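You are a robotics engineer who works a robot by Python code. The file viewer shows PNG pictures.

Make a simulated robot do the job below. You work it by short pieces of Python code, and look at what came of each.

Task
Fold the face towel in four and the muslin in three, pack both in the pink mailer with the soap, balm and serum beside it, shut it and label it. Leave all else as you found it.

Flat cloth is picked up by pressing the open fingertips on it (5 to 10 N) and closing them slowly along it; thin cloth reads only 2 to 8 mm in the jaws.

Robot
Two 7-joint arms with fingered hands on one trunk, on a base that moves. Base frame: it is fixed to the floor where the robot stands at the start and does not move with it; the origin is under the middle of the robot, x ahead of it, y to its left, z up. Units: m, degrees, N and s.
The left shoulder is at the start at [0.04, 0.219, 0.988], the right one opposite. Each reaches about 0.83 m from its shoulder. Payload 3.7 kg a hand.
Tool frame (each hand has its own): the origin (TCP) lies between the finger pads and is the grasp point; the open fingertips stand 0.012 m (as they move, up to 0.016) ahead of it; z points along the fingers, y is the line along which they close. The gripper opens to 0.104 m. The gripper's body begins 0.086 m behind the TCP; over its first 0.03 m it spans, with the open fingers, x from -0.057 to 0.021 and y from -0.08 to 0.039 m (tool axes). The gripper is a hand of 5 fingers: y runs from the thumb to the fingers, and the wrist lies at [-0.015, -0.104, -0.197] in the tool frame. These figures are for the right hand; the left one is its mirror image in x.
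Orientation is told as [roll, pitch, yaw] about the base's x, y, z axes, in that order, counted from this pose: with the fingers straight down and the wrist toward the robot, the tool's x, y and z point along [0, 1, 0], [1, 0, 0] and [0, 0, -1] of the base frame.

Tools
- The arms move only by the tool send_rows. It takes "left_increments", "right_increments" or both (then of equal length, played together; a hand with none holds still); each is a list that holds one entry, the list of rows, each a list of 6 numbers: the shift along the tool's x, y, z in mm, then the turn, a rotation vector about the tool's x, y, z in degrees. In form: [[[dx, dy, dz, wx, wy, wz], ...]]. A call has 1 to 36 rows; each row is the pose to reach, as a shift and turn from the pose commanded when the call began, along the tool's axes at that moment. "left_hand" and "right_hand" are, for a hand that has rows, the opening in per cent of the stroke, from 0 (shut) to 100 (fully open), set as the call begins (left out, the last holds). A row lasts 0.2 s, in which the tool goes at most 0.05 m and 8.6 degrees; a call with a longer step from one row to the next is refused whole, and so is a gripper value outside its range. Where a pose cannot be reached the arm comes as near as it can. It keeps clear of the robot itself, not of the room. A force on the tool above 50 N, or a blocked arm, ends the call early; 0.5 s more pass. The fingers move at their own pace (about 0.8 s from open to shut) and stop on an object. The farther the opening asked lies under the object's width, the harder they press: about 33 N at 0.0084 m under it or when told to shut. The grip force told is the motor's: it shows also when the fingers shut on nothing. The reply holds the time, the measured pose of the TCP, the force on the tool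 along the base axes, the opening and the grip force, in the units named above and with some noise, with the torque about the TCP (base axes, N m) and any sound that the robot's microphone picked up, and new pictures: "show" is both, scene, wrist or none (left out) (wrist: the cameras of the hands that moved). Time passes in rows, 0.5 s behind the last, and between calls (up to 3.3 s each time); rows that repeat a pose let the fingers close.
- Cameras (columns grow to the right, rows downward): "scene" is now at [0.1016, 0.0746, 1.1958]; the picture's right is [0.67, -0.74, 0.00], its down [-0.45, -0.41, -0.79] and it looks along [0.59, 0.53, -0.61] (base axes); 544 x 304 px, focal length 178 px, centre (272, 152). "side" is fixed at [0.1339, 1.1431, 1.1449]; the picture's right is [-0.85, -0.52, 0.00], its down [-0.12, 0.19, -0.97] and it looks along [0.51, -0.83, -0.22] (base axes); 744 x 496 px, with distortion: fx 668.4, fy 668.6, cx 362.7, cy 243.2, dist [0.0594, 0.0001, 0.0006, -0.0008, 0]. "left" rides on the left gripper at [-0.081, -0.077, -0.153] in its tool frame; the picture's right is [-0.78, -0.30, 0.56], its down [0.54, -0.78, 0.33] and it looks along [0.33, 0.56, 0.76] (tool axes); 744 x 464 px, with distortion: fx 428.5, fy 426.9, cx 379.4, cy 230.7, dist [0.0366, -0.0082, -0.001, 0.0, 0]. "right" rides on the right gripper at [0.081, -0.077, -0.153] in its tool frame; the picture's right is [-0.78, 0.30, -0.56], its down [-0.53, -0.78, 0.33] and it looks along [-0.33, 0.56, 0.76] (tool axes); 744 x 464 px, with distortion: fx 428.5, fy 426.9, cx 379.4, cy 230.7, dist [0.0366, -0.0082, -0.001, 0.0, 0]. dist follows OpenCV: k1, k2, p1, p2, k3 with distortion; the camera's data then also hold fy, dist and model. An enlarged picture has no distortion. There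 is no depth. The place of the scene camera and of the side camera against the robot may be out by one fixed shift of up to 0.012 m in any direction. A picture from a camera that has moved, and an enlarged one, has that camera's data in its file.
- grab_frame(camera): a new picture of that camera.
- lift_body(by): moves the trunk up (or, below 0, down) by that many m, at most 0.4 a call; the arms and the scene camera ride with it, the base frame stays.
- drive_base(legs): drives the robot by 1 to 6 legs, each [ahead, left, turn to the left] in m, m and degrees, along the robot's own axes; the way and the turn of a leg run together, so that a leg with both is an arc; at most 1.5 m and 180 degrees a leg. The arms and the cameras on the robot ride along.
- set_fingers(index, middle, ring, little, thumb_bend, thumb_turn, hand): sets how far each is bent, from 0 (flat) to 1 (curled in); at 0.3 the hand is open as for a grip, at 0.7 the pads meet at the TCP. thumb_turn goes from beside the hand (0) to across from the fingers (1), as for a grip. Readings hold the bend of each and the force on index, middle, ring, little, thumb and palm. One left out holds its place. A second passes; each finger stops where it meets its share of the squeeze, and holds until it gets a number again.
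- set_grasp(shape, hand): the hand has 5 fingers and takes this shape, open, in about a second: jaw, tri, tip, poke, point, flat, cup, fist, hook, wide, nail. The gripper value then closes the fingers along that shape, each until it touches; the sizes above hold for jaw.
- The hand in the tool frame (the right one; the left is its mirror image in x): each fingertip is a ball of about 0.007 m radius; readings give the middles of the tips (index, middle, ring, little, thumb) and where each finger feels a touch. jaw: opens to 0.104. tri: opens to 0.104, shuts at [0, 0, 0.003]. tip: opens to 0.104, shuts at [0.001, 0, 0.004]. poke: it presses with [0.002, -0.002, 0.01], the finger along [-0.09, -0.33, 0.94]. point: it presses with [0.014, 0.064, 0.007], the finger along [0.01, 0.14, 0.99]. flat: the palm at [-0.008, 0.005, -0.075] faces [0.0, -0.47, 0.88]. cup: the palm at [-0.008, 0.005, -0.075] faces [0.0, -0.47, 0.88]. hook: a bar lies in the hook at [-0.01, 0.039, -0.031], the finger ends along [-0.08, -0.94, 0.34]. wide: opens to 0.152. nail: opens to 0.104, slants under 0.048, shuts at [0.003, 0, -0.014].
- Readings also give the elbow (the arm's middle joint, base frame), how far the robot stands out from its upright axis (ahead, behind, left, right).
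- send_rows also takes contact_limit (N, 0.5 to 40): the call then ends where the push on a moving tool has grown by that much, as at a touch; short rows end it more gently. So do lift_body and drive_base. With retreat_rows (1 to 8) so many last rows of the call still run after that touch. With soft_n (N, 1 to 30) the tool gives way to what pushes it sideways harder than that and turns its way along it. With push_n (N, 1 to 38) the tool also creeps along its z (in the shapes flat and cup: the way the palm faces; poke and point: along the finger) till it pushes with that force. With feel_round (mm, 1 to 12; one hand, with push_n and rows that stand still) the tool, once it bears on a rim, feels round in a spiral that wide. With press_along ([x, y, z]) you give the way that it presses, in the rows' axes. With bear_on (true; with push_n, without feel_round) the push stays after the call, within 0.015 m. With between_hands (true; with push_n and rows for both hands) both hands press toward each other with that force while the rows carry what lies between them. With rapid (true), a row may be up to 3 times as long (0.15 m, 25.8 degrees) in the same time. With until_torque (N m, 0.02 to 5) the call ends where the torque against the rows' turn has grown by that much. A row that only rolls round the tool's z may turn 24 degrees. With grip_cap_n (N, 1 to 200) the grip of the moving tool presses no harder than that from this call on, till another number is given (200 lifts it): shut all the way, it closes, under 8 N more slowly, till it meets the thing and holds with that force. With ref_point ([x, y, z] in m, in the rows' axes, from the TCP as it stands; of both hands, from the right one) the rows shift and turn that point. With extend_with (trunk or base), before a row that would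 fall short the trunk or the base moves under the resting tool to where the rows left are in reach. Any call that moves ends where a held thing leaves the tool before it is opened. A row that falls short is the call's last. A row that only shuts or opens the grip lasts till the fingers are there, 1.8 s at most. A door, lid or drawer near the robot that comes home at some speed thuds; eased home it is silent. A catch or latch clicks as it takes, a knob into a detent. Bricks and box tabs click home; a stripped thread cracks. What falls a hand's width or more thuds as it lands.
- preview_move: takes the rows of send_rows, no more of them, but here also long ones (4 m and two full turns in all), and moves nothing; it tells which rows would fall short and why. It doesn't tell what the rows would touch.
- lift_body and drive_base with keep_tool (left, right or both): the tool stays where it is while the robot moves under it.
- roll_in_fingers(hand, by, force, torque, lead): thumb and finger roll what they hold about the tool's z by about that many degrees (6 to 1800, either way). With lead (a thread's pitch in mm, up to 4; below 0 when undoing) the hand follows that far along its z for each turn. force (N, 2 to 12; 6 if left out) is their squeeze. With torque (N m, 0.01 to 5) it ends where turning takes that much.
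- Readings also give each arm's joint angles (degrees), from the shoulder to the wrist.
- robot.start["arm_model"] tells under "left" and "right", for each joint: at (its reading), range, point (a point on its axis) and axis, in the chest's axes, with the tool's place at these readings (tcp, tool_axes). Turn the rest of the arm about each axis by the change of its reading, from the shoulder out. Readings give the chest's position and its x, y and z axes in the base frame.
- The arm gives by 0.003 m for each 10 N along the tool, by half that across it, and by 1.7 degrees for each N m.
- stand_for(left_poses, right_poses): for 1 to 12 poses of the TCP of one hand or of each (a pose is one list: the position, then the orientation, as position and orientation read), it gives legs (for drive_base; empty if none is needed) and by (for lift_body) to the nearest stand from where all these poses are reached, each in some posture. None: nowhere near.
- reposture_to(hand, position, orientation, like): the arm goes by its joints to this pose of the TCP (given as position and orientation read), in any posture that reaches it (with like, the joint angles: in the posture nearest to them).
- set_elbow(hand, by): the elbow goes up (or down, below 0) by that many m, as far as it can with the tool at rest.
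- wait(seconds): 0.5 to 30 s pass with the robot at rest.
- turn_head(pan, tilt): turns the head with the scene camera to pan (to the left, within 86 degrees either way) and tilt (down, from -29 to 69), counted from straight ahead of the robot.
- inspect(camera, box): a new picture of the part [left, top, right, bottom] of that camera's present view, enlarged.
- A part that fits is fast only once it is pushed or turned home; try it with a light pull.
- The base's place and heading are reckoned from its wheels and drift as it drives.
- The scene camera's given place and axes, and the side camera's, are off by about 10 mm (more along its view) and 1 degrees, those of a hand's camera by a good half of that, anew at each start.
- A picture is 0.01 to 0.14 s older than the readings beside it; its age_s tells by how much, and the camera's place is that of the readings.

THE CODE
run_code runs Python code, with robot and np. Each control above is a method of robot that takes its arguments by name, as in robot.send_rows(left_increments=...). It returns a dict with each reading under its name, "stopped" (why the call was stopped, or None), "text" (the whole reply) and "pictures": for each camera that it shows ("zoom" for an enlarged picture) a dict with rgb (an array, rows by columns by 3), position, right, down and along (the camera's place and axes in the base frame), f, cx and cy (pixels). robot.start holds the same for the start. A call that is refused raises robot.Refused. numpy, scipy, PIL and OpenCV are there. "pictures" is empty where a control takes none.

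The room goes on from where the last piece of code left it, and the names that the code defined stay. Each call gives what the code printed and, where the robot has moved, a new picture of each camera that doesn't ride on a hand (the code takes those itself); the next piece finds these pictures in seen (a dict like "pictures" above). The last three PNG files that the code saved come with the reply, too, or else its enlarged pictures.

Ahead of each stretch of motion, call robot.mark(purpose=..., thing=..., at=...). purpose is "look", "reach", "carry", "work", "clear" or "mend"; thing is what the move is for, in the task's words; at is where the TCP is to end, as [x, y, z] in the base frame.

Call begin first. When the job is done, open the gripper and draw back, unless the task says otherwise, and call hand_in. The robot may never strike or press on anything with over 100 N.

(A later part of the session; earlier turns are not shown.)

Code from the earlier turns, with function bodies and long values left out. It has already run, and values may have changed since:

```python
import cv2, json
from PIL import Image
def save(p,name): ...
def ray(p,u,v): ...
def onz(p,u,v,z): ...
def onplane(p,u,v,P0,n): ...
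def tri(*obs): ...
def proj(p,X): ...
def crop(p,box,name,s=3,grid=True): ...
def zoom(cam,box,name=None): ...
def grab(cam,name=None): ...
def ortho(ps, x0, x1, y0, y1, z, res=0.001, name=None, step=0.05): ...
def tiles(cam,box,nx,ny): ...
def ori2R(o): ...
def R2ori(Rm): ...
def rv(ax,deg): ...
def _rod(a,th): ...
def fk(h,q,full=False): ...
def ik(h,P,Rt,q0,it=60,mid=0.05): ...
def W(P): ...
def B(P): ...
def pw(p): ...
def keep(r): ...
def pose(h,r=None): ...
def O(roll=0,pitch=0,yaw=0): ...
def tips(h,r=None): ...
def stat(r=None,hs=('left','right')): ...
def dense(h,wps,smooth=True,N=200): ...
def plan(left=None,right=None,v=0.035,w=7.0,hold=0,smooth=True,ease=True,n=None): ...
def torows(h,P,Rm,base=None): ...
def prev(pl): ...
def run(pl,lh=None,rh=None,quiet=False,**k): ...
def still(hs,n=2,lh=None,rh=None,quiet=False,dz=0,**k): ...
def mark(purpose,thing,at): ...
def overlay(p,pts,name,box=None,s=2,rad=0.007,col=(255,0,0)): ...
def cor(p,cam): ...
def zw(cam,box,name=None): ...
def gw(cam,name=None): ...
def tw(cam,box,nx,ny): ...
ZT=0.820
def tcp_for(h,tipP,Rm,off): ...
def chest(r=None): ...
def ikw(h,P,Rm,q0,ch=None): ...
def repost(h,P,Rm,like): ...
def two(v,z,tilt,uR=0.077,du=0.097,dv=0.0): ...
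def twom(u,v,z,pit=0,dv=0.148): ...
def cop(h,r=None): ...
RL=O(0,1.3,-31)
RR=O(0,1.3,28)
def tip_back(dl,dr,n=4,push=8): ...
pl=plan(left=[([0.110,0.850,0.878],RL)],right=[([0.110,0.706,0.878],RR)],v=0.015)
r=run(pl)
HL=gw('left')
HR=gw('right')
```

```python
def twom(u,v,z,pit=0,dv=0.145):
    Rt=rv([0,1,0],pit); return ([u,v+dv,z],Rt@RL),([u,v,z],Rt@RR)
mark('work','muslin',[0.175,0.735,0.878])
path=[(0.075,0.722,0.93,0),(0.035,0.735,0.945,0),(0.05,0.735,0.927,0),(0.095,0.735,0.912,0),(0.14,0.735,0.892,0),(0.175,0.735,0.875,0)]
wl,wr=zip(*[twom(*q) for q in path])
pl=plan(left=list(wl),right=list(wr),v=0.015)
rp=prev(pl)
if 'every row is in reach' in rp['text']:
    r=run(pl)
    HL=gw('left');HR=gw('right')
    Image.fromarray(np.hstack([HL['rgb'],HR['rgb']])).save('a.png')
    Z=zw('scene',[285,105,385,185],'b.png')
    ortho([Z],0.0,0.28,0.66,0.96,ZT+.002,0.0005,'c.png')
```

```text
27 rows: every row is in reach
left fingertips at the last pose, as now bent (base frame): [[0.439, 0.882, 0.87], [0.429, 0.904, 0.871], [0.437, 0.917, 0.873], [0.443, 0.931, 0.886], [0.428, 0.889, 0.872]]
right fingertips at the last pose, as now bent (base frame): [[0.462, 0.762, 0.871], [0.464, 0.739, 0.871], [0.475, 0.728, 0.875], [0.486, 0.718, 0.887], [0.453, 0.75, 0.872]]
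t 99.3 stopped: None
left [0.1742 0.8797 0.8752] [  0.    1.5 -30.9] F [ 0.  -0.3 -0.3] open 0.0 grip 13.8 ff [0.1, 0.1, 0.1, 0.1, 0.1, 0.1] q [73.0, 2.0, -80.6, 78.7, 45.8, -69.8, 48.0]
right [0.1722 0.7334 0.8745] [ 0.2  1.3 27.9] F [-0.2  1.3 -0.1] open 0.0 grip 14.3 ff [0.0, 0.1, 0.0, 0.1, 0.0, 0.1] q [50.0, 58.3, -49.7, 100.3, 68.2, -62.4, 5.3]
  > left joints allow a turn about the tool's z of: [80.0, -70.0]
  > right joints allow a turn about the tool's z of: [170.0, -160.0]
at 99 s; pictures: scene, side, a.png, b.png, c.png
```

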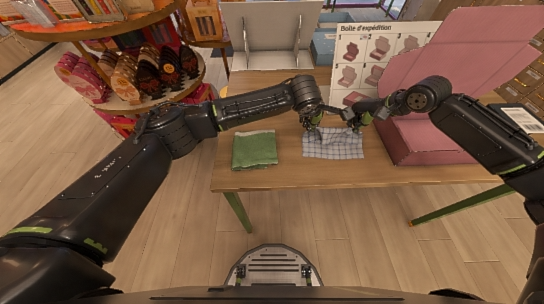

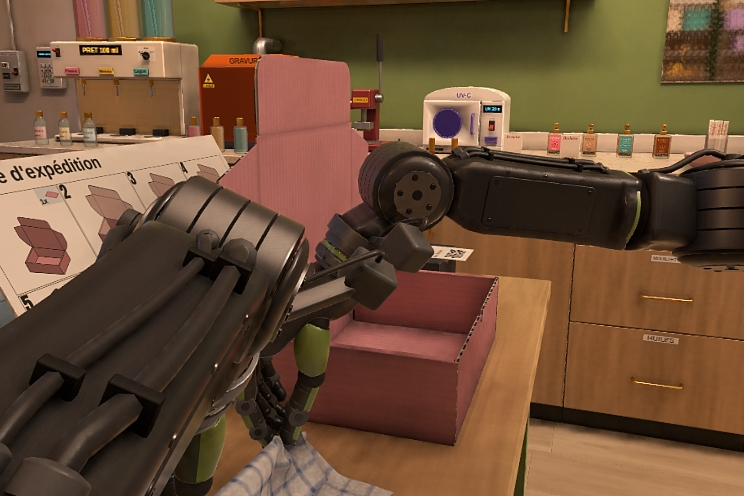

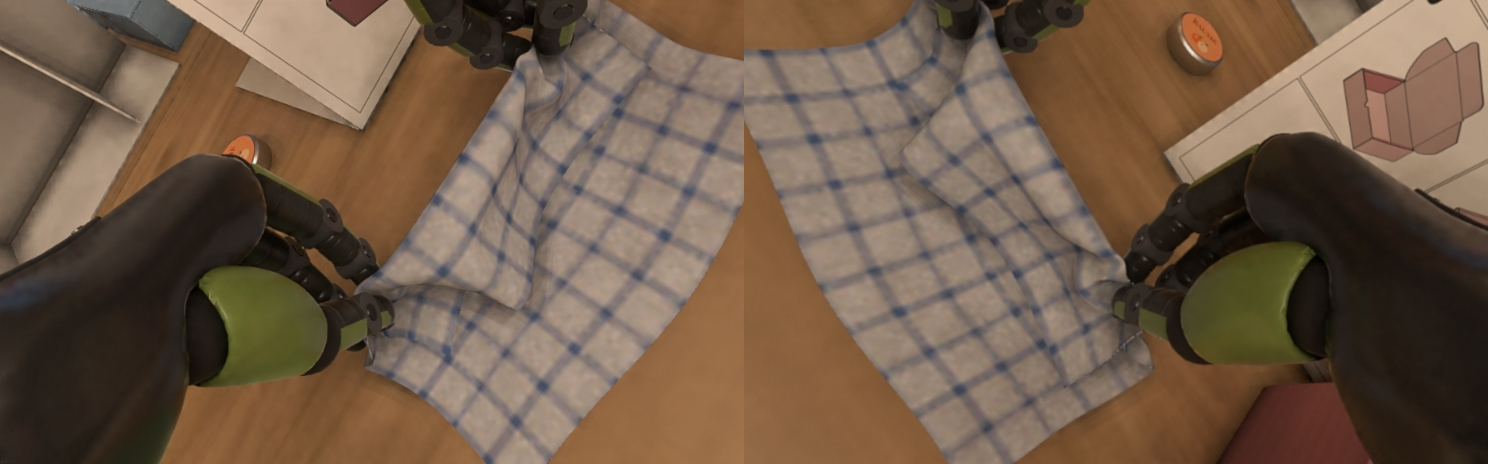

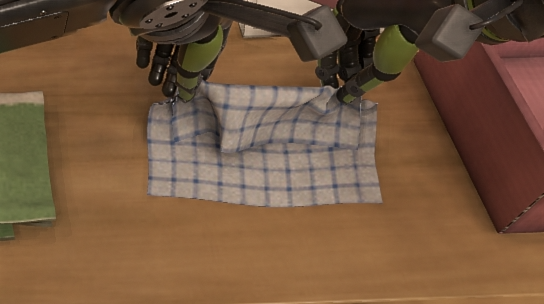

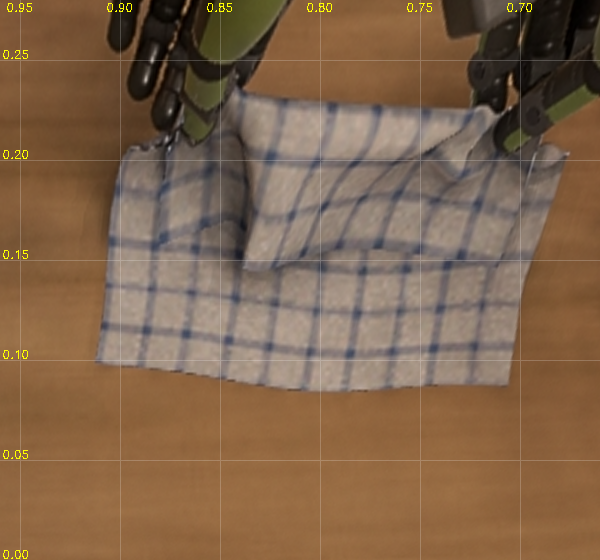

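```python
mark('work','muslin',[0.110,0.735,0.842])
def twom2(u,v,z,pit,du):
    a,b=twom(u,v,z,pit,0.147); a[0][0]+=du; return a,b
path=[(0.160,0.733,0.878,-5,0.004),(0.138,0.733,0.870,-14,0.007),(0.119,0.733,0.855,-25,0.009),(0.109,0.733,0.842,-33,0.009)]
wl,wr=zip(*[twom2(*q) for q in path])
pl=plan(left=list(wl),right=list(wr),v=0.01,w=4)
rp=prev(pl)
if 'every row is in reach' in rp['text']:
    r=run(pl)
    HL=gw('left');HR=gw('right')
    Image.fromarray(np.hstack([HL['rgb'],HR['rgb']])).save('a.png')
    Z=zw('scene',[285,105,385,185],'b.png')
    ortho([Z],0.0,0.28,0.66,0.96,ZT+.005,0.0005,'c.png')
```

```text
12 rows: every row is in reach
left fingertips at the last pose, as now bent (base frame): [[0.385, 0.87, 0.842], [0.375, 0.893, 0.841], [0.381, 0.905, 0.848], [0.378, 0.917, 0.864], [0.374, 0.877, 0.839]]
right fingertips at the last pose, as now bent (base frame): [[0.401, 0.749, 0.844], [0.404, 0.726, 0.842], [0.411, 0.714, 0.85], [0.415, 0.702, 0.865], [0.394, 0.737, 0.838]]
t 102.2 stopped: None
left [0.1175 0.8797 0.8404] [ 18.1 -26.6 -35. ] F [-0.8 -1.3 -0.5] open 0.0 grip 14.0 ff [0.1, 0.0, 0.1, 0.0, 0.0, 0.1] q [64.2, 3.8, -100.2, 100.3, -4.2, -80.0, 74.7]
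right [0.1084 0.7335 0.8421] [-16.6 -27.2  32.2] F [0.3 0.6 0.7] open 0.0 grip 13.7 ff [0.1, 0.0, 0.0, 0.0, 0.0, 0.1] q [4.1, 73.0, -34.0, 123.3, -3.7, -25.3, 54.4]
  > left joints allow a turn about the tool's z of: [70.0, -60.0]
  > right joints allow a turn about the tool's z of: [150.0, -20.0]
at 102 s; pictures: scene, side, a.png, b.png, c.png
```

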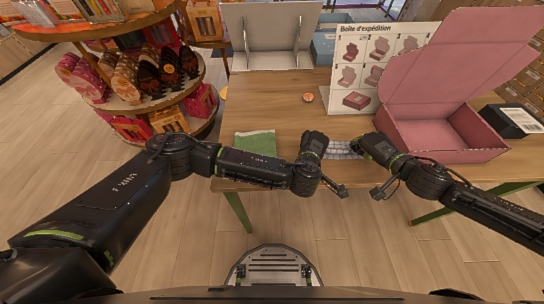

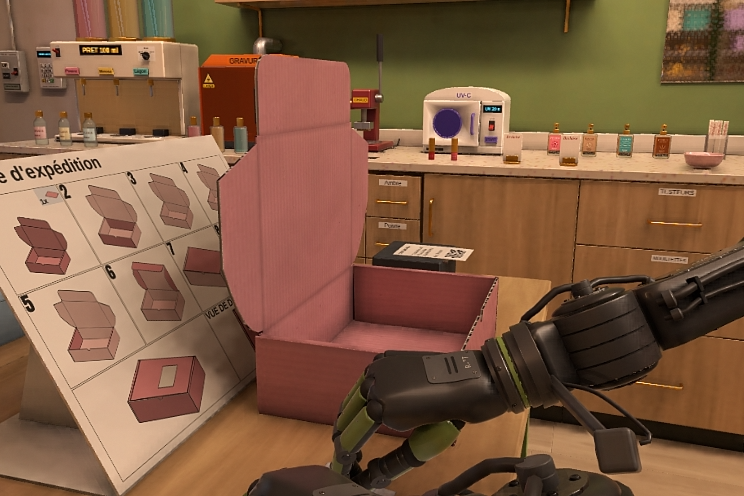

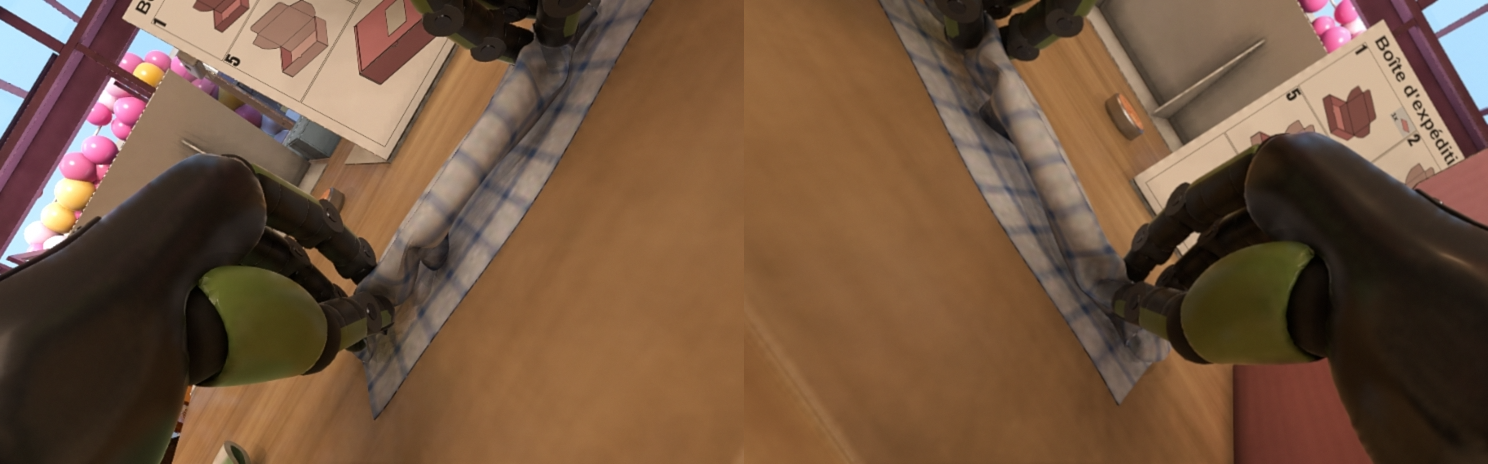

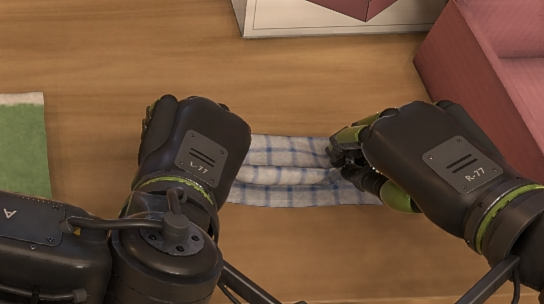

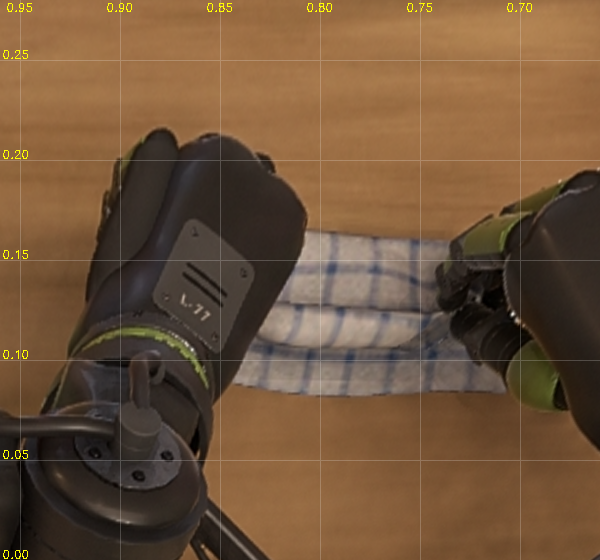

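```python
a,b=twom2(0.102,0.733,0.842,-33,0.008)
r=run(plan(left=[a],right=[b],n=2),quiet=True)
mark('clear','muslin',[0.06,0.74,0.91])
a,b=twom2(0.088,0.731,0.850,-30,0.008); a[0][1]+=0.004
r=run(plan(left=[a],right=[b],n=4),lh=25,rh=25,quiet=True)
a,b=twom2(0.072,0.731,0.875,-22,0.008); a[0][1]+=0.004
pl=plan(left=[a,([0.10,1.0,0.95],O(0,-5,-50))],right=[b,([0.04,0.76,0.96],O(0,-5,45))],v=0.03)
r=run(pl)
HL=gw('left');HR=gw('right')
Image.fromarray(np.hstack([HL['rgb'],HR['rgb']])).save('a.png')
Z=zw('scene',[290,120,380,180],'b.png')
ortho([Z],0.0,0.28,0.66,0.96,ZT+.005,0.0005,'c.png')
```

```text
t 106.9 stopped: None
left [0.1016 1.0005 0.9517] [  0.4  -4.8 -50. ] F [1.1 0.2 0.2] open 0.0265 grip 0.1 ff [0.0, 0.2, 0.0, 0.0, 0.0, 0.1] q [77.1, 32.3, -76.4, 115.1, 59.8, -65.1, 34.6]
right [0.0387 0.7583 0.9585] [ 0.  -4.8 44.8] F [-0.2  0.2  0.8] open 0.0255 grip 0.0 ff [0.0, 0.0, 0.0, 0.0, 0.1, 0.0] q [32.4, 81.2, -28.1, 128.4, 89.3, -56.4, -3.5]
  > left joints allow a turn about the tool's z of: [190.0, -140.0]
  > right joints allow a turn about the tool's z of: [140.0, -190.0]
at 107 s; pictures: scene, side, a.png, b.png, c.png
```

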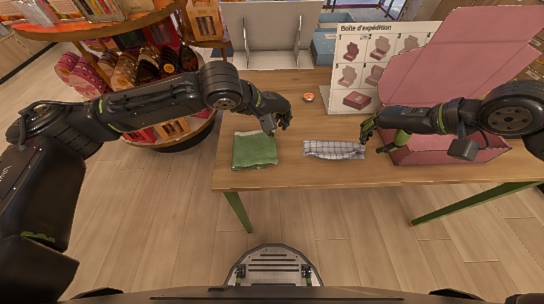

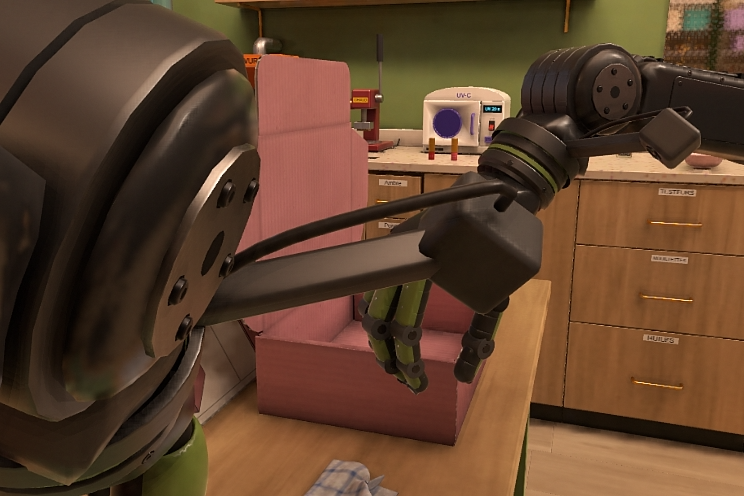

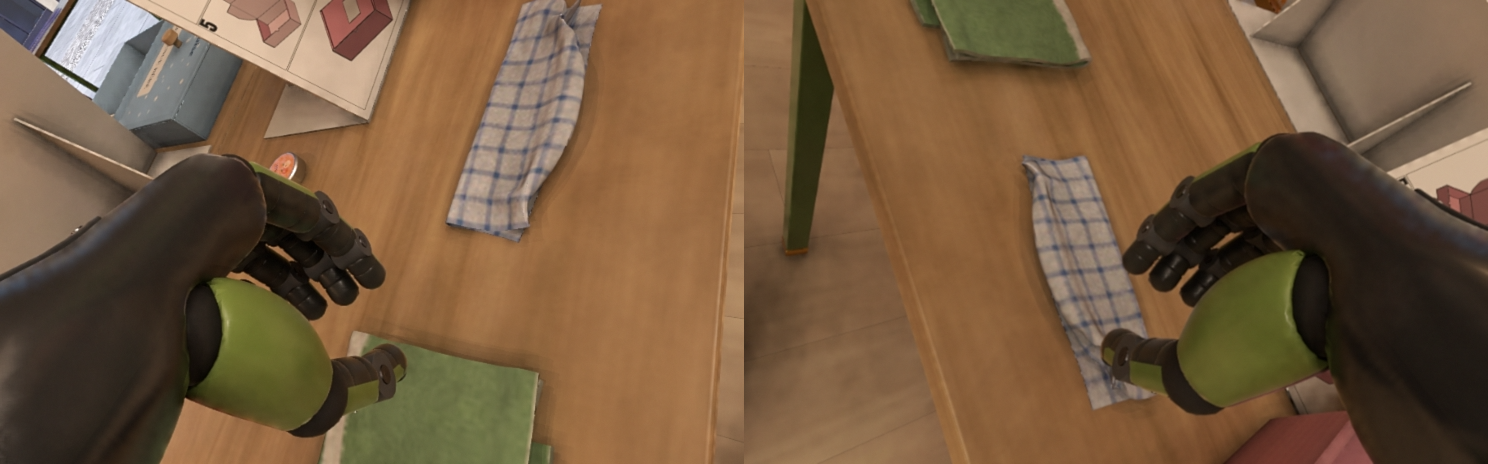

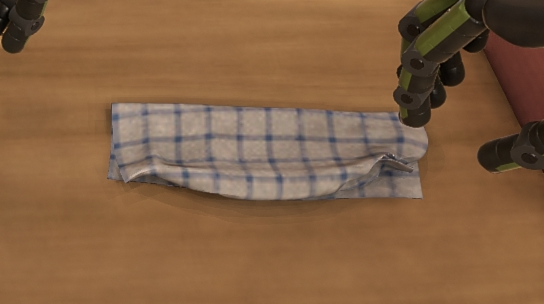

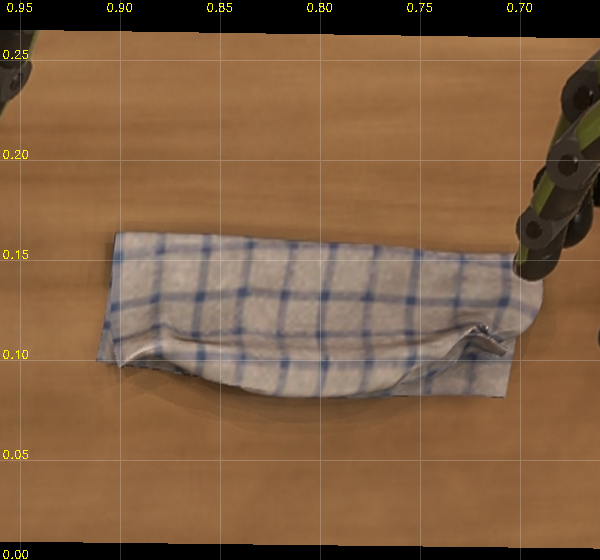

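```python
a=zw('left',[430,0,630,130]);b=zw('left',[420,130,600,250]);c=zw('right',[310,320,450,420]);d=zw('right',[250,140,400,240])
Image.fromarray(np.vstack([np.hstack([a['rgb'],b['rgb']]),np.hstack([c['rgb'],d['rgb']])])).save('a.png')
a=zw('scene',[335,135,372,165]);b=zw('scene',[298,135,335,165])
Image.fromarray(cv2.resize(np.hstack([b['rgb'],a['rgb']]),None,fx=1.3,fy=1.3,interpolation=cv2.INTER_CUBIC)).save('b.png')
zw('side',[290,440,420,496],'c.png');
```

```text
at 107 s; pictures: a.png, b.png, c.png
```

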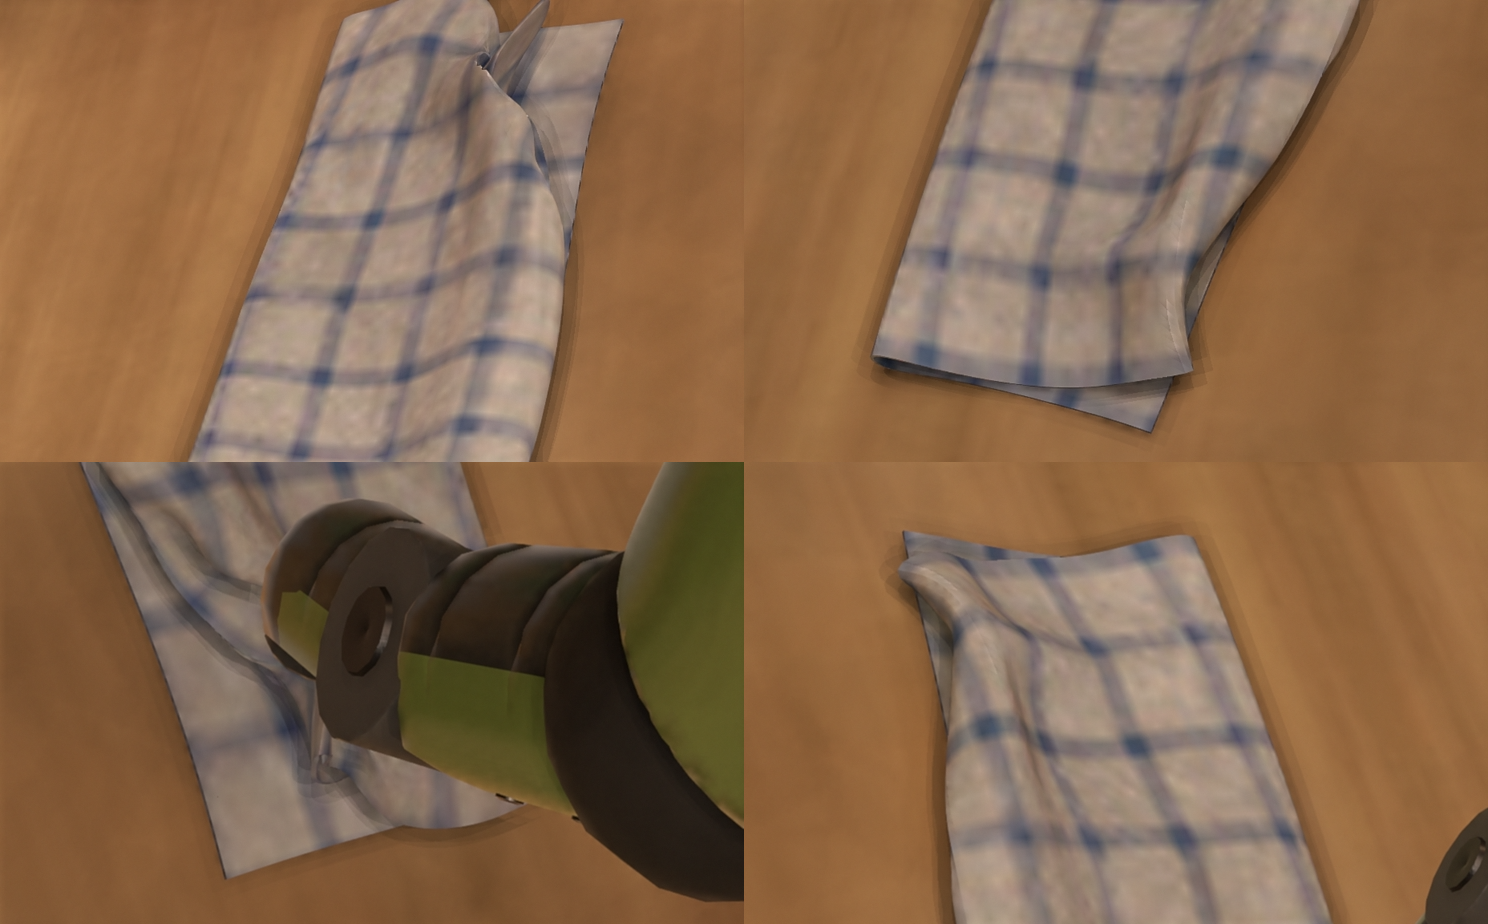

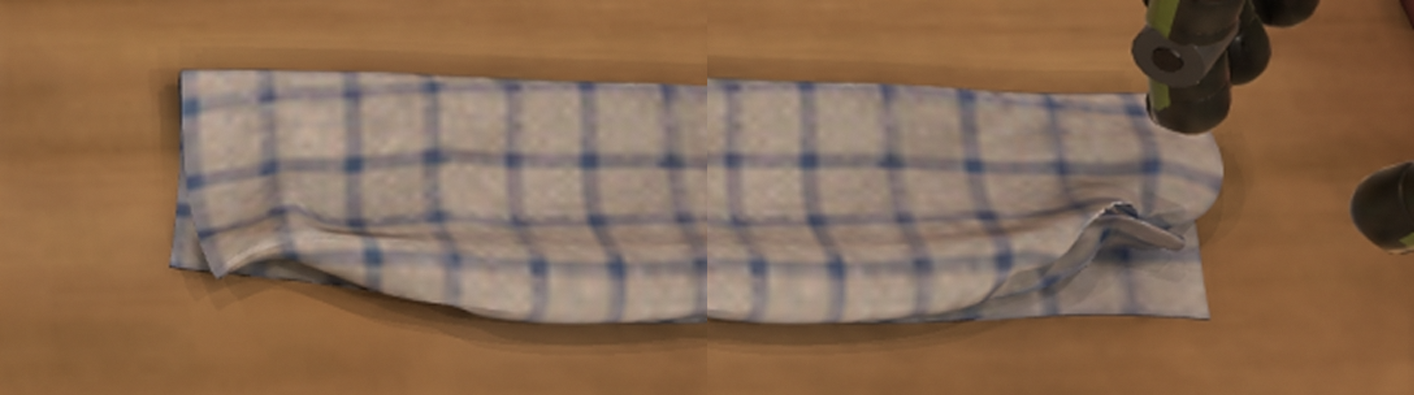

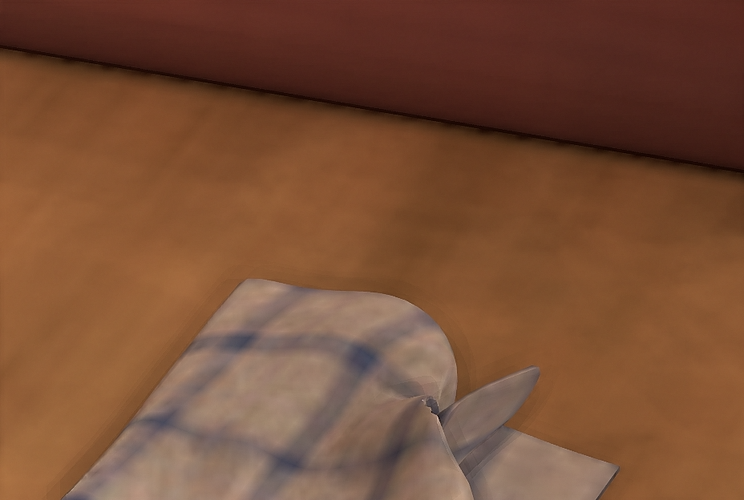

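```python
zl=zw('left',[430,0,630,130]);zs=zw('side',[290,440,420,496]);za=zw('scene',[335,135,372,165]);zb=zw('scene',[298,135,335,165]);zl2=zw('left',[420,130,600,250]);zr2=zw('right',[250,140,400,240])
f=lambda x,y:((x/1.3-544),y/1.3)
g=lambda x,y:(x/1.3,y/1.3)
print('N corner R',tri((zl,621,20),(za,*f(1209,319))))
print('knot',tri((zl,483,61),(za,*f(1118,208))))
print('spike',tri((zl,546,1),(za,*f(1185,243))))
print('crease end R',tri((zl,345,15),(zs,246,280)))
print('side: N corner',onz(zs,618,465,ZT+.002))
print('ridge grid',tri((zl,524,172),(za,*f(1003,260))),tri((zl,507,256),(za,*f(922,268))),tri((zl,486,343),(za,*f(837,266))))
print('M grid',tri((zl,373,219),(za,*f(974,161))),tri((zl,344,298),(za,*f(890,160))),tri((zl,427,44),(za,*f(1152,163))))
print('left apex',tri((zl2,1192-744,372),(zb,*g(221,276)),(zr2,899-744,568-462)),'N corner L',tri((zl2,1150-744,431),(zb,*g(170,266)),(zr2,904-744,531-462)))
print('ridge L',tri((zl2,1225-744,157),(zb,*g(372,256)),(zr2,990-744,724-462)))
```

```text
N corner R (array([0.0828, 0.7055, 0.8209]), array([0.0008, 0.0008]))
knot (array([0.1027, 0.731 , 0.8419]), array([0.0008, 0.0008]))
spike (array([0.0922, 0.7172, 0.8413]), array([0.0009, 0.0009]))
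crease end R (array([0.1452, 0.6887, 0.8269]), array([0.0023, 0.0023]))
side: N corner [0.0766 0.7108 0.822 ]
ridge grid (array([0.0893, 0.7624, 0.8391]), array([0.0008, 0.0008])) (array([0.09  , 0.7811, 0.8354]), array([0.0004, 0.0004])) (array([0.0906, 0.8024, 0.8352]), array([0.0008, 0.0008]))
M grid (array([0.1263, 0.7573, 0.8293]), array([0.0015, 0.0015])) (array([0.1287, 0.778 , 0.8276]), array([0.001, 0.001])) (array([0.1196, 0.7157, 0.8372]), array([0.0012, 0.0012]))
left apex (array([0.0949, 0.9013, 0.8272]), array([0.0016, 0.0018, 0.0005])) N corner L (array([0.1023, 0.9119, 0.8215]), array([0.0008, 0.0009, 0.0004]))
ridge L (array([0.0929, 0.8649, 0.8391]), array([0.0009, 0.001 , 0.0007]))
at 107 s; pictures: 252_zoom.png, 253_zoom.png, 254_zoom.png
```

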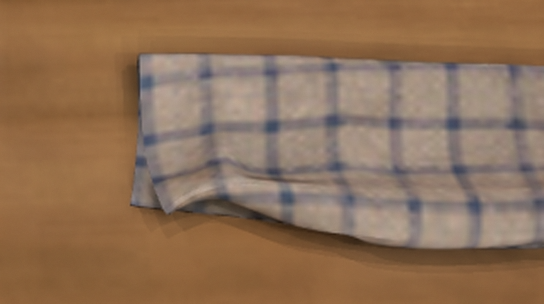

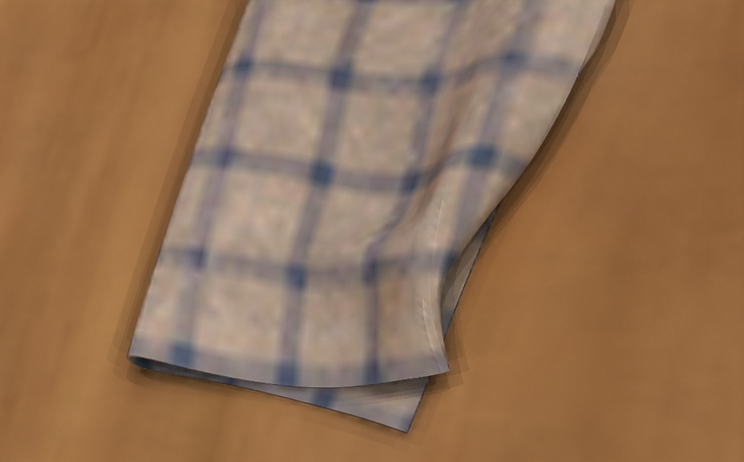

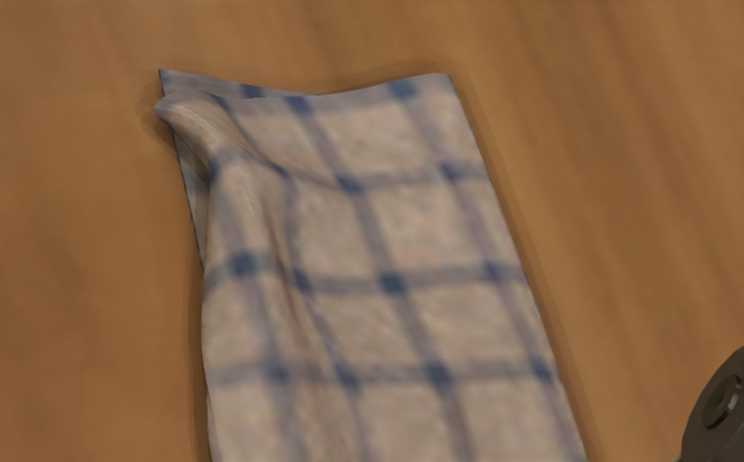

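```python
RLp=O(0,0,-60);RRp=O(0,2,40)
mark('mend','muslin',[0.108,0.755,0.836])
pl=plan(left=[([0.128,0.885,0.875],RLp),([0.132,0.875,0.84],RLp)],right=[([0.10,0.757,0.885],RRp),([0.108,0.757,0.846],RRp)],v=0.03)
rp=prev(pl)
if 'every row is in reach' in rp['text']:
    r=run(pl,lh=6,rh=6,grip_cap_n=8,quiet=True)
    r=still(('left',),n=6,push_n=5)
    r=still(('right',),n=7,push_n=1.5)
    HL=gw('left');HR=gw('right')
    Image.fromarray(np.hstack([HL['rgb'],HR['rgb']])).save('a.png')
```

```text
10 rows: every row is in reach
left fingertips at the last pose, as now bent (base frame): [[0.394, 0.86, 0.835], [0.407, 0.871, 0.835], [0.419, 0.882, 0.839], [0.433, 0.89, 0.851], [0.371, 0.894, 0.836]]
right fingertips at the last pose, as now bent (base frame): [[0.396, 0.779, 0.842], [0.41, 0.769, 0.842], [0.422, 0.758, 0.846], [0.436, 0.751, 0.858], [0.375, 0.743, 0.844]]
t 110.7 stopped: None
left [0.1287 0.8749 0.8336] [ -0.4  -0.1 -60.1] F [-0.1  0.3  5.6] open 0.0055 grip 0.1 ff [0.0, 0.0, 0.0, 0.0, 0.0, 0.0] q [70.4, 7.6, -85.7, 82.6, 59.5, -53.1, 18.8]
  > left_mean force: [-0.11, 0.0, 1.58]
  > right_mean force: [0.28, -0.05, 0.13]
  > left joints allow a turn about the tool's z of: [70.0, -100.0]
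t 112.6 stopped: None
right [0.1087 0.7571 0.8431] [ 0.2  2.  40.1] F [ 0.6  0.2 -0.2] open 0.006 grip 0.0 ff [0.0, 0.1, 0.0, 0.0, 0.1, 0.1] q [34.4, 60.2, -39.6, 110.1, 69.4, -62.2, -4.4]
  > left_mean force: [-0.17, 0.4, 5.1]
  > right_mean force: [0.26, 0.21, 0.06]
  > right joints allow a turn about the tool's z of: [90.0, -170.0]
at 113 s; pictures: scene, side, a.png
```

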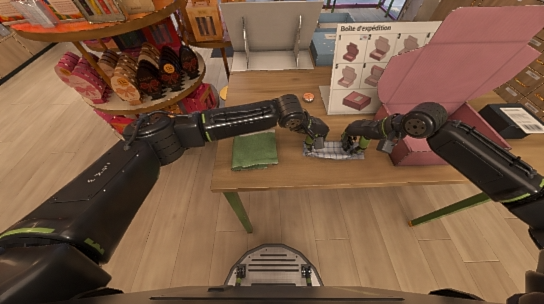

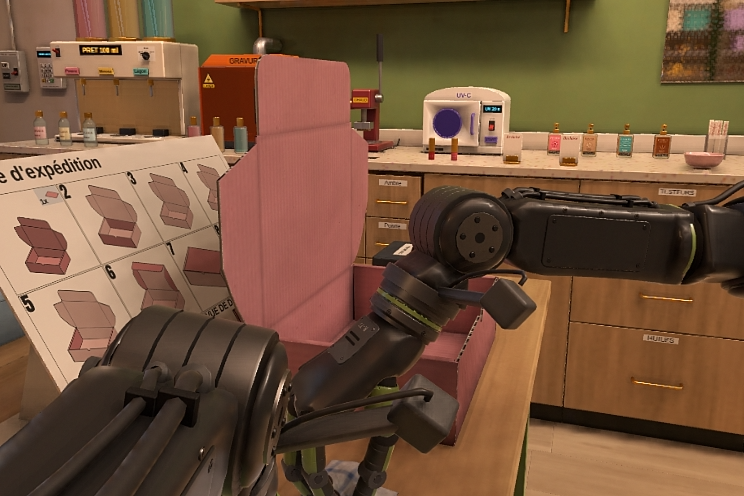

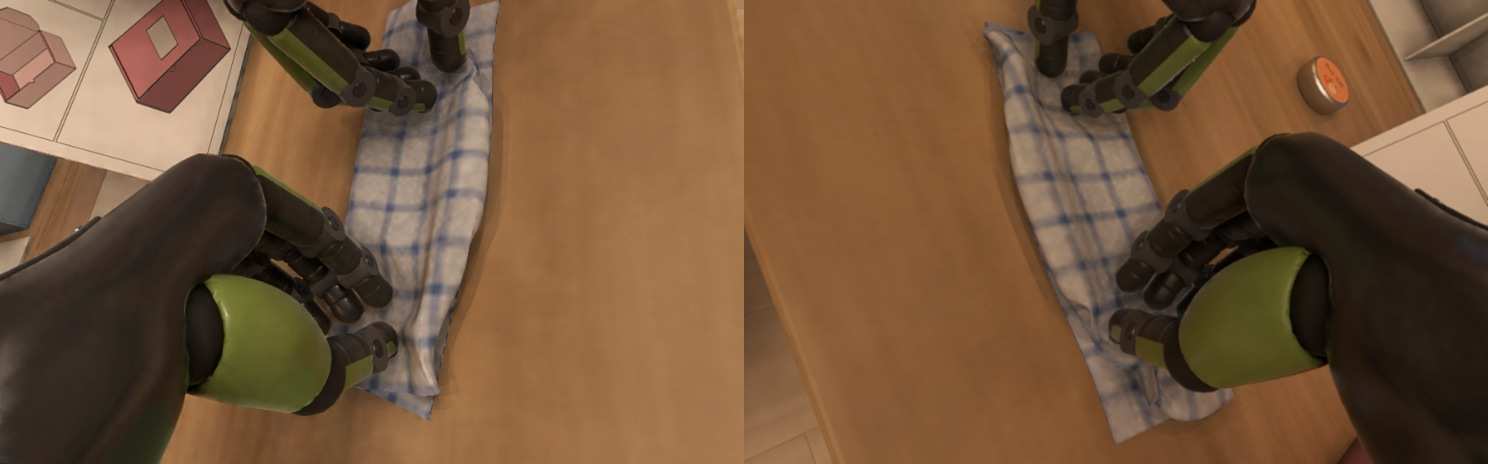

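```python
mark('mend','muslin',[0.100,0.688,0.835])
pl=plan(right=[([0.108,0.755,0.8355],RRp),([0.104,0.72,0.8348],RRp),([0.100,0.692,0.8345],O(0,2,32))],v=0.007)
r=run(pl)
HL=gw('left');HR=gw('right')
Image.fromarray(np.hstack([HL['rgb'],HR['rgb']])).save('a.png')
Z=zw('scene',[290,120,380,180],'b.png')
```

```text
t 116.7 stopped: None
right [0.0996 0.6924 0.8336] [ 0.   2.1 32.3] F [ 0.8 -0.3  0.3] open 0.0058 grip 0.0 ff [0.1, 0.0, 0.0, 0.0, 0.0, 0.1] q [27.4, 69.5, -36.0, 108.6, 72.9, -54.5, -4.3]
  > right joints allow a turn about the tool's z of: [160.0, -170.0]
at 117 s; pictures: scene, side, a.png, b.png
```

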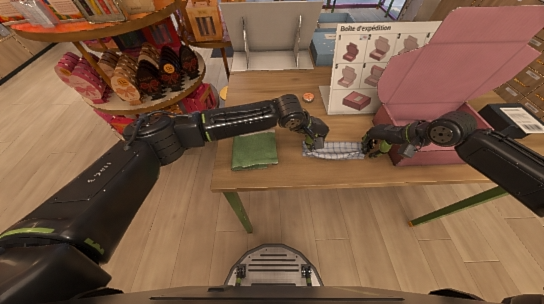

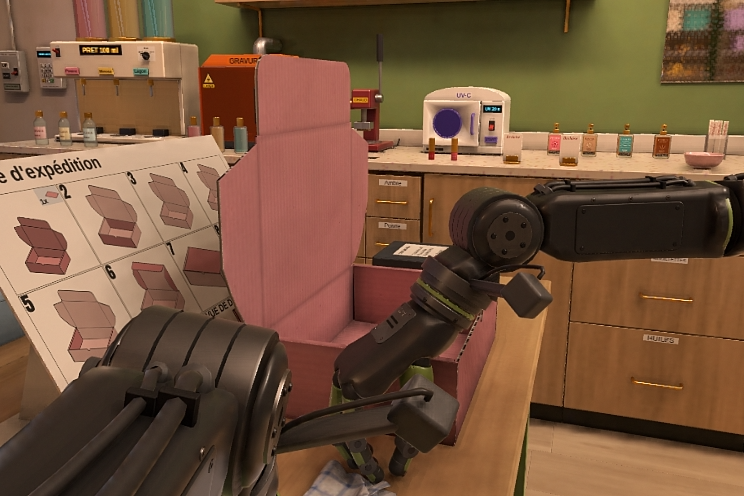

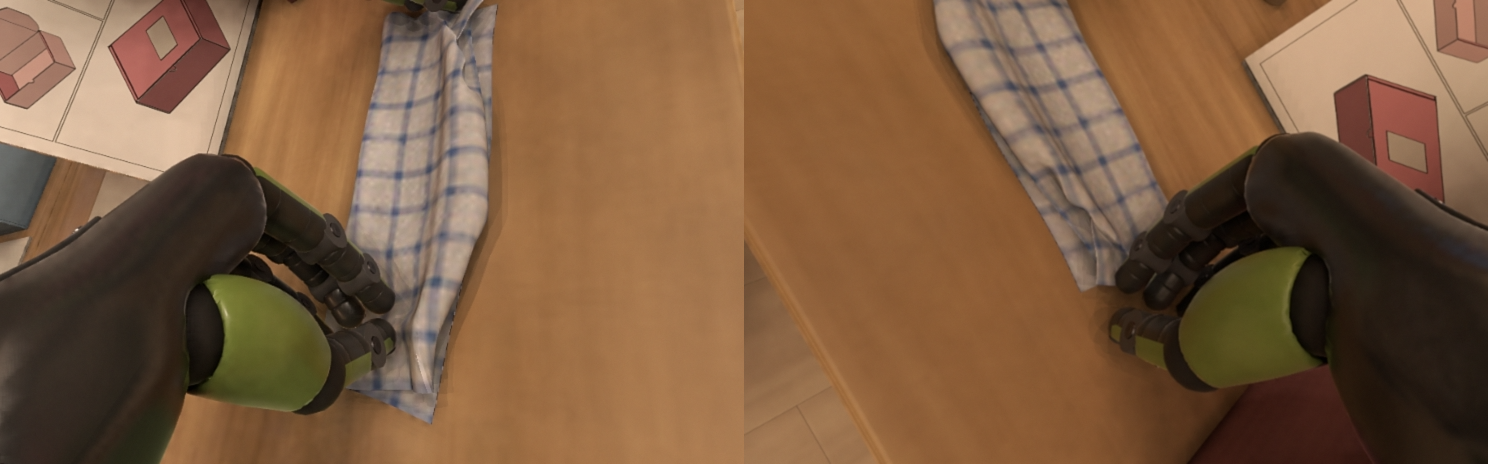

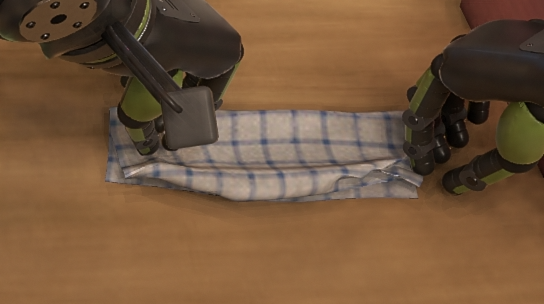

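```python
RL=O(0,-0.5,-88);RR=O(0,-0.5,90)
def two(v,z,tilt,uR=0.082,du=0.096,dv=0.0,lean=0):
    Rt=rv([0,1,0],-lean)@rv([1,0,0],-tilt)
    return ([uR+du,v+dv,z],Rt@RL),([uR,v,z],Rt@RR)
mark('reach','face towel',[0.082,1.134,0.84])
a,b=two(1.134,0.868,7,dv=0.002)
pl=plan(left=[([0.13,0.88,0.875],RLp),([0.16,1.05,0.93],O(0,-3,-78)),([0.178,1.135,0.90],a[1]),a],
        right=[([0.095,0.70,0.885],O(0,2,35)),([0.075,0.87,0.94],O(0,2,62)),([0.08,1.10,0.905],b[1]),b],v=0.038)
rp=prev(pl)
if 'every row is in reach' in rp['text']:
    r=run(pl,lh=42,rh=42)
    print(tips('left'),tips('right'))
    HL=gw('left');HR=gw('right')
    Image.fromarray(np.hstack([HL['rgb'],HR['rgb']])).save('a.png')
    Z=zw('scene',[290,120,380,180],'b.png')
    Z=zw('scene',[205,110,305,185],'c.png')
```

```text
21 rows: every row is in reach
left fingertips at the last pose, as now bent (base frame): [[0.373, 1.136, 0.863], [0.39, 1.139, 0.864], [0.405, 1.148, 0.866], [0.42, 1.152, 0.879], [0.375, 1.153, 0.863]]
right fingertips at the last pose, as now bent (base frame): [[0.278, 1.129, 0.862], [0.294, 1.133, 0.862], [0.311, 1.138, 0.865], [0.324, 1.144, 0.877], [0.288, 1.111, 0.865]]
t 122.1 stopped: None
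left [0.1776 1.1392 0.8664] [ -0.4  -7.2 -87.8] F [-0.6  0.2 -0.6] open 0.0422 grip 0.0 ff [0.0, 0.0, 0.0, 0.0, 0.1, 0.1] q [65.2, 39.4, -67.0, 78.2, 107.2, -66.9, -59.6]
right [0.0819 1.1351 0.8678] [-0.2  6.6 89.7] F [-0.5  0.4  0.6] open 0.0424 grip 0.0 ff [0.1, 0.0, 0.0, 0.0, 0.0, 0.1] q [60.8, 2.9, -64.4, 83.9, 67.4, -79.1, -21.0]
  > left joints allow a turn about the tool's z of: [110.0, -100.0]
  > right joints allow a turn about the tool's z of: [100.0, -70.0]
[[0.1728 1.1095 0.8663]
 [0.1898 1.1102 0.8663]
 [0.2065 1.1111 0.8697]
 [0.2211 1.1115 0.8817]
 [0.1768 1.1685 0.8603]] [[0.0768 1.1637 0.8607]
 [0.0938 1.1633 0.8602]
 [0.1099 1.1645 0.8647]
 [0.1246 1.1684 0.876 ]
 [0.0815 1.1051 0.8679]]
at 122 s; pictures: scene, side, a.png, b.png, c.png
```

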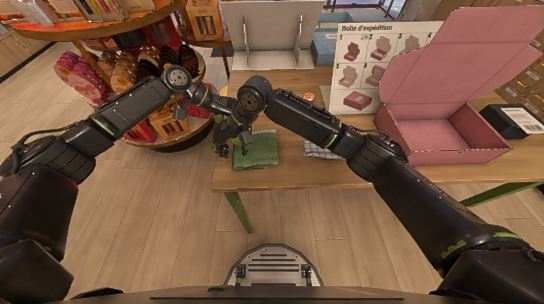

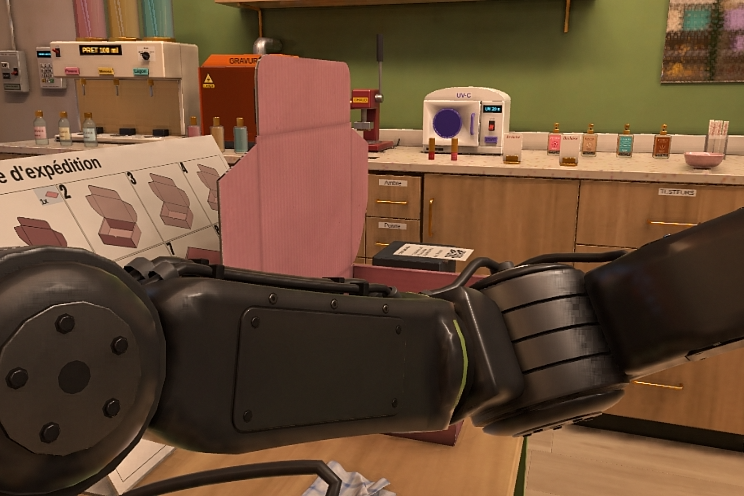

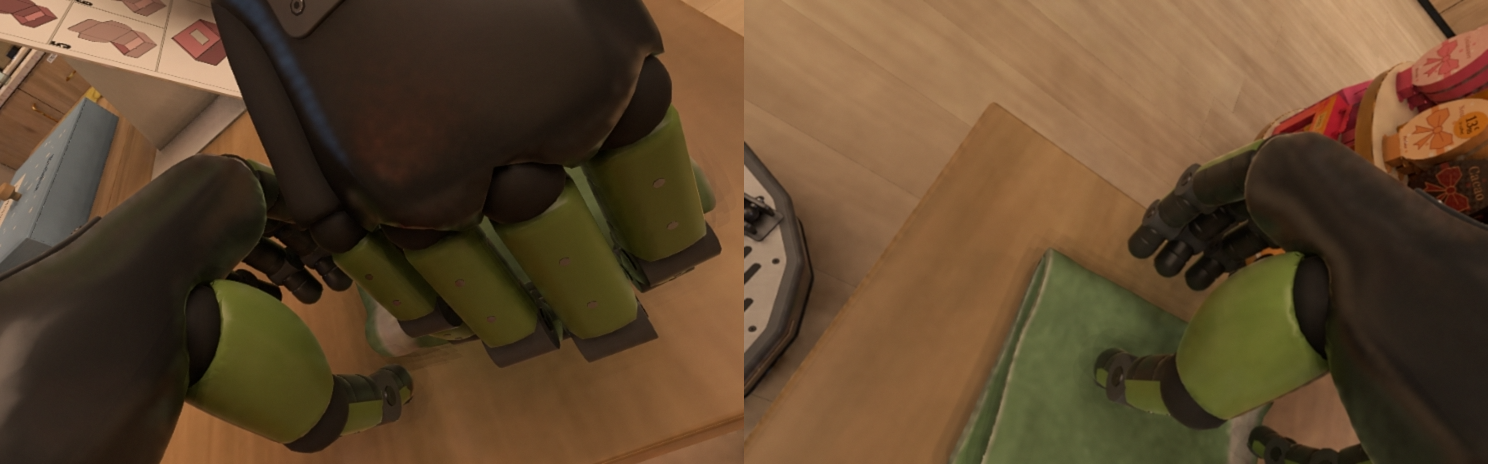

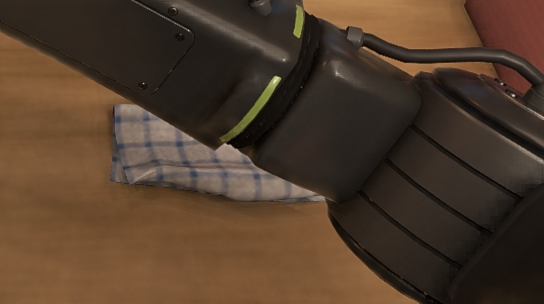

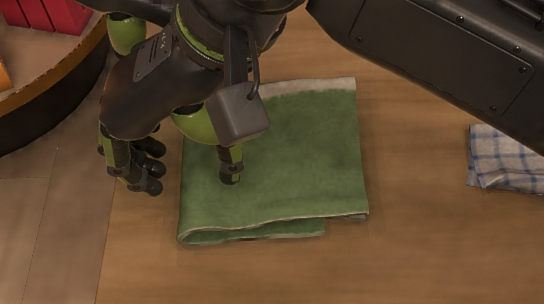

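```python
a,b=two(1.131,0.840,6,dv=0.003)
r=run(plan(left=[a],right=[b],n=3,hold=5),push_n=7)
for h in('left','right'): print(cop(h))
mark('carry','face towel',[0.082,1.13,0.84])
r=still(('left','right'),n=6,lh=0,rh=0,push_n=7,grip_cap_n=12)
print(r['left_fingertips'],r['right_fingertips'])
HL=gw('left');HR=gw('right')
Image.fromarray(np.hstack([HL['rgb'],HR['rgb']])).save('a.png')
Z=zw('scene',[205,120,295,185],'c.png')
```

```text
t 123.9 stopped: None
left [0.178  1.1327 0.8385] [  0.1  -7.1 -88.2] F [0.  1.9 6.3] open 0.0441 grip 0.1 ff [0.0, 0.0, 0.1, 0.0, 0.0, 0.0] q [62.4, 37.4, -67.2, 75.7, 105.7, -65.0, -62.3]
right [0.0823 1.1309 0.8371] [-0.3  5.9 90.1] F [0.8 1.  6.9] open 0.0434 grip 0.1 ff [0.0, 0.0, 0.0, 0.1, 0.0, 0.1] q [57.6, 3.9, -65.2, 82.5, 66.4, -75.7, -24.4]
  > left_mean force: [-1.38, 1.93, 8.73]
  > right_mean force: [-0.22, 0.67, 8.63]
  > left joints allow a turn about the tool's z of: [110.0, -100.0]
  > right joints allow a turn about the tool's z of: [110.0, -70.0]
('F_tool', array([-0.9, -1.1, -8.9]), 'M_tool', array([-0.194, -0.052,  0.033]), 'cop x,y', array([-0.0048,  0.0231]))
('F_tool', array([ 0. , -0.2, -8.7]), 'M_tool', array([ 0.247, -0.007,  0.01 ]), 'cop x,y', array([-0.0009, -0.0283]))
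t 126.2 stopped: None
left [0.1777 1.1313 0.8374] [  0.1  -7.  -88.3] F [-0.7  1.6  8.7] open 0.0095 grip 0.1 ff [0.0, 0.0, 0.1, 0.0, 0.0, 0.1] q [62.5, 37.4, -67.2, 75.8, 105.6, -65.0, -62.2]
right [0.0837 1.1298 0.8367] [-0.2  5.9 90.1] F [ 0.2 -0.9  7.7] open 0.0048 grip 12.4 ff [0.0, 0.0, 0.0, 0.0, 0.0, 0.0] q [57.7, 4.0, -65.2, 82.6, 66.4, -75.8, -24.4]
  > left_mean force: [0.11, -1.23, 7.29]
  > right_mean force: [0.04, -1.07, 6.81]
  > left joints allow a turn about the tool's z of: [110.0, -100.0]
  > right joints allow a turn about the tool's z of: [110.0, -70.0]
[[-0.0063, 0.0242, 0.0037], [0.0126, 0.014, 0.0035], [0.0283, 0.001, -0.0002], [0.0426, 0.0021, -0.0121], [0.0003, -0.0083, 0.0037]] [[0.0056, 0.0005, 0.0035], [-0.0111, 0.0004, 0.0029], [-0.0278, 0.0012, 0.0001], [-0.0423, 0.0019, -0.012], [-0.0001, -0.0229, 0.0033]]
at 126 s; pictures: scene, side, a.png, c.png
```

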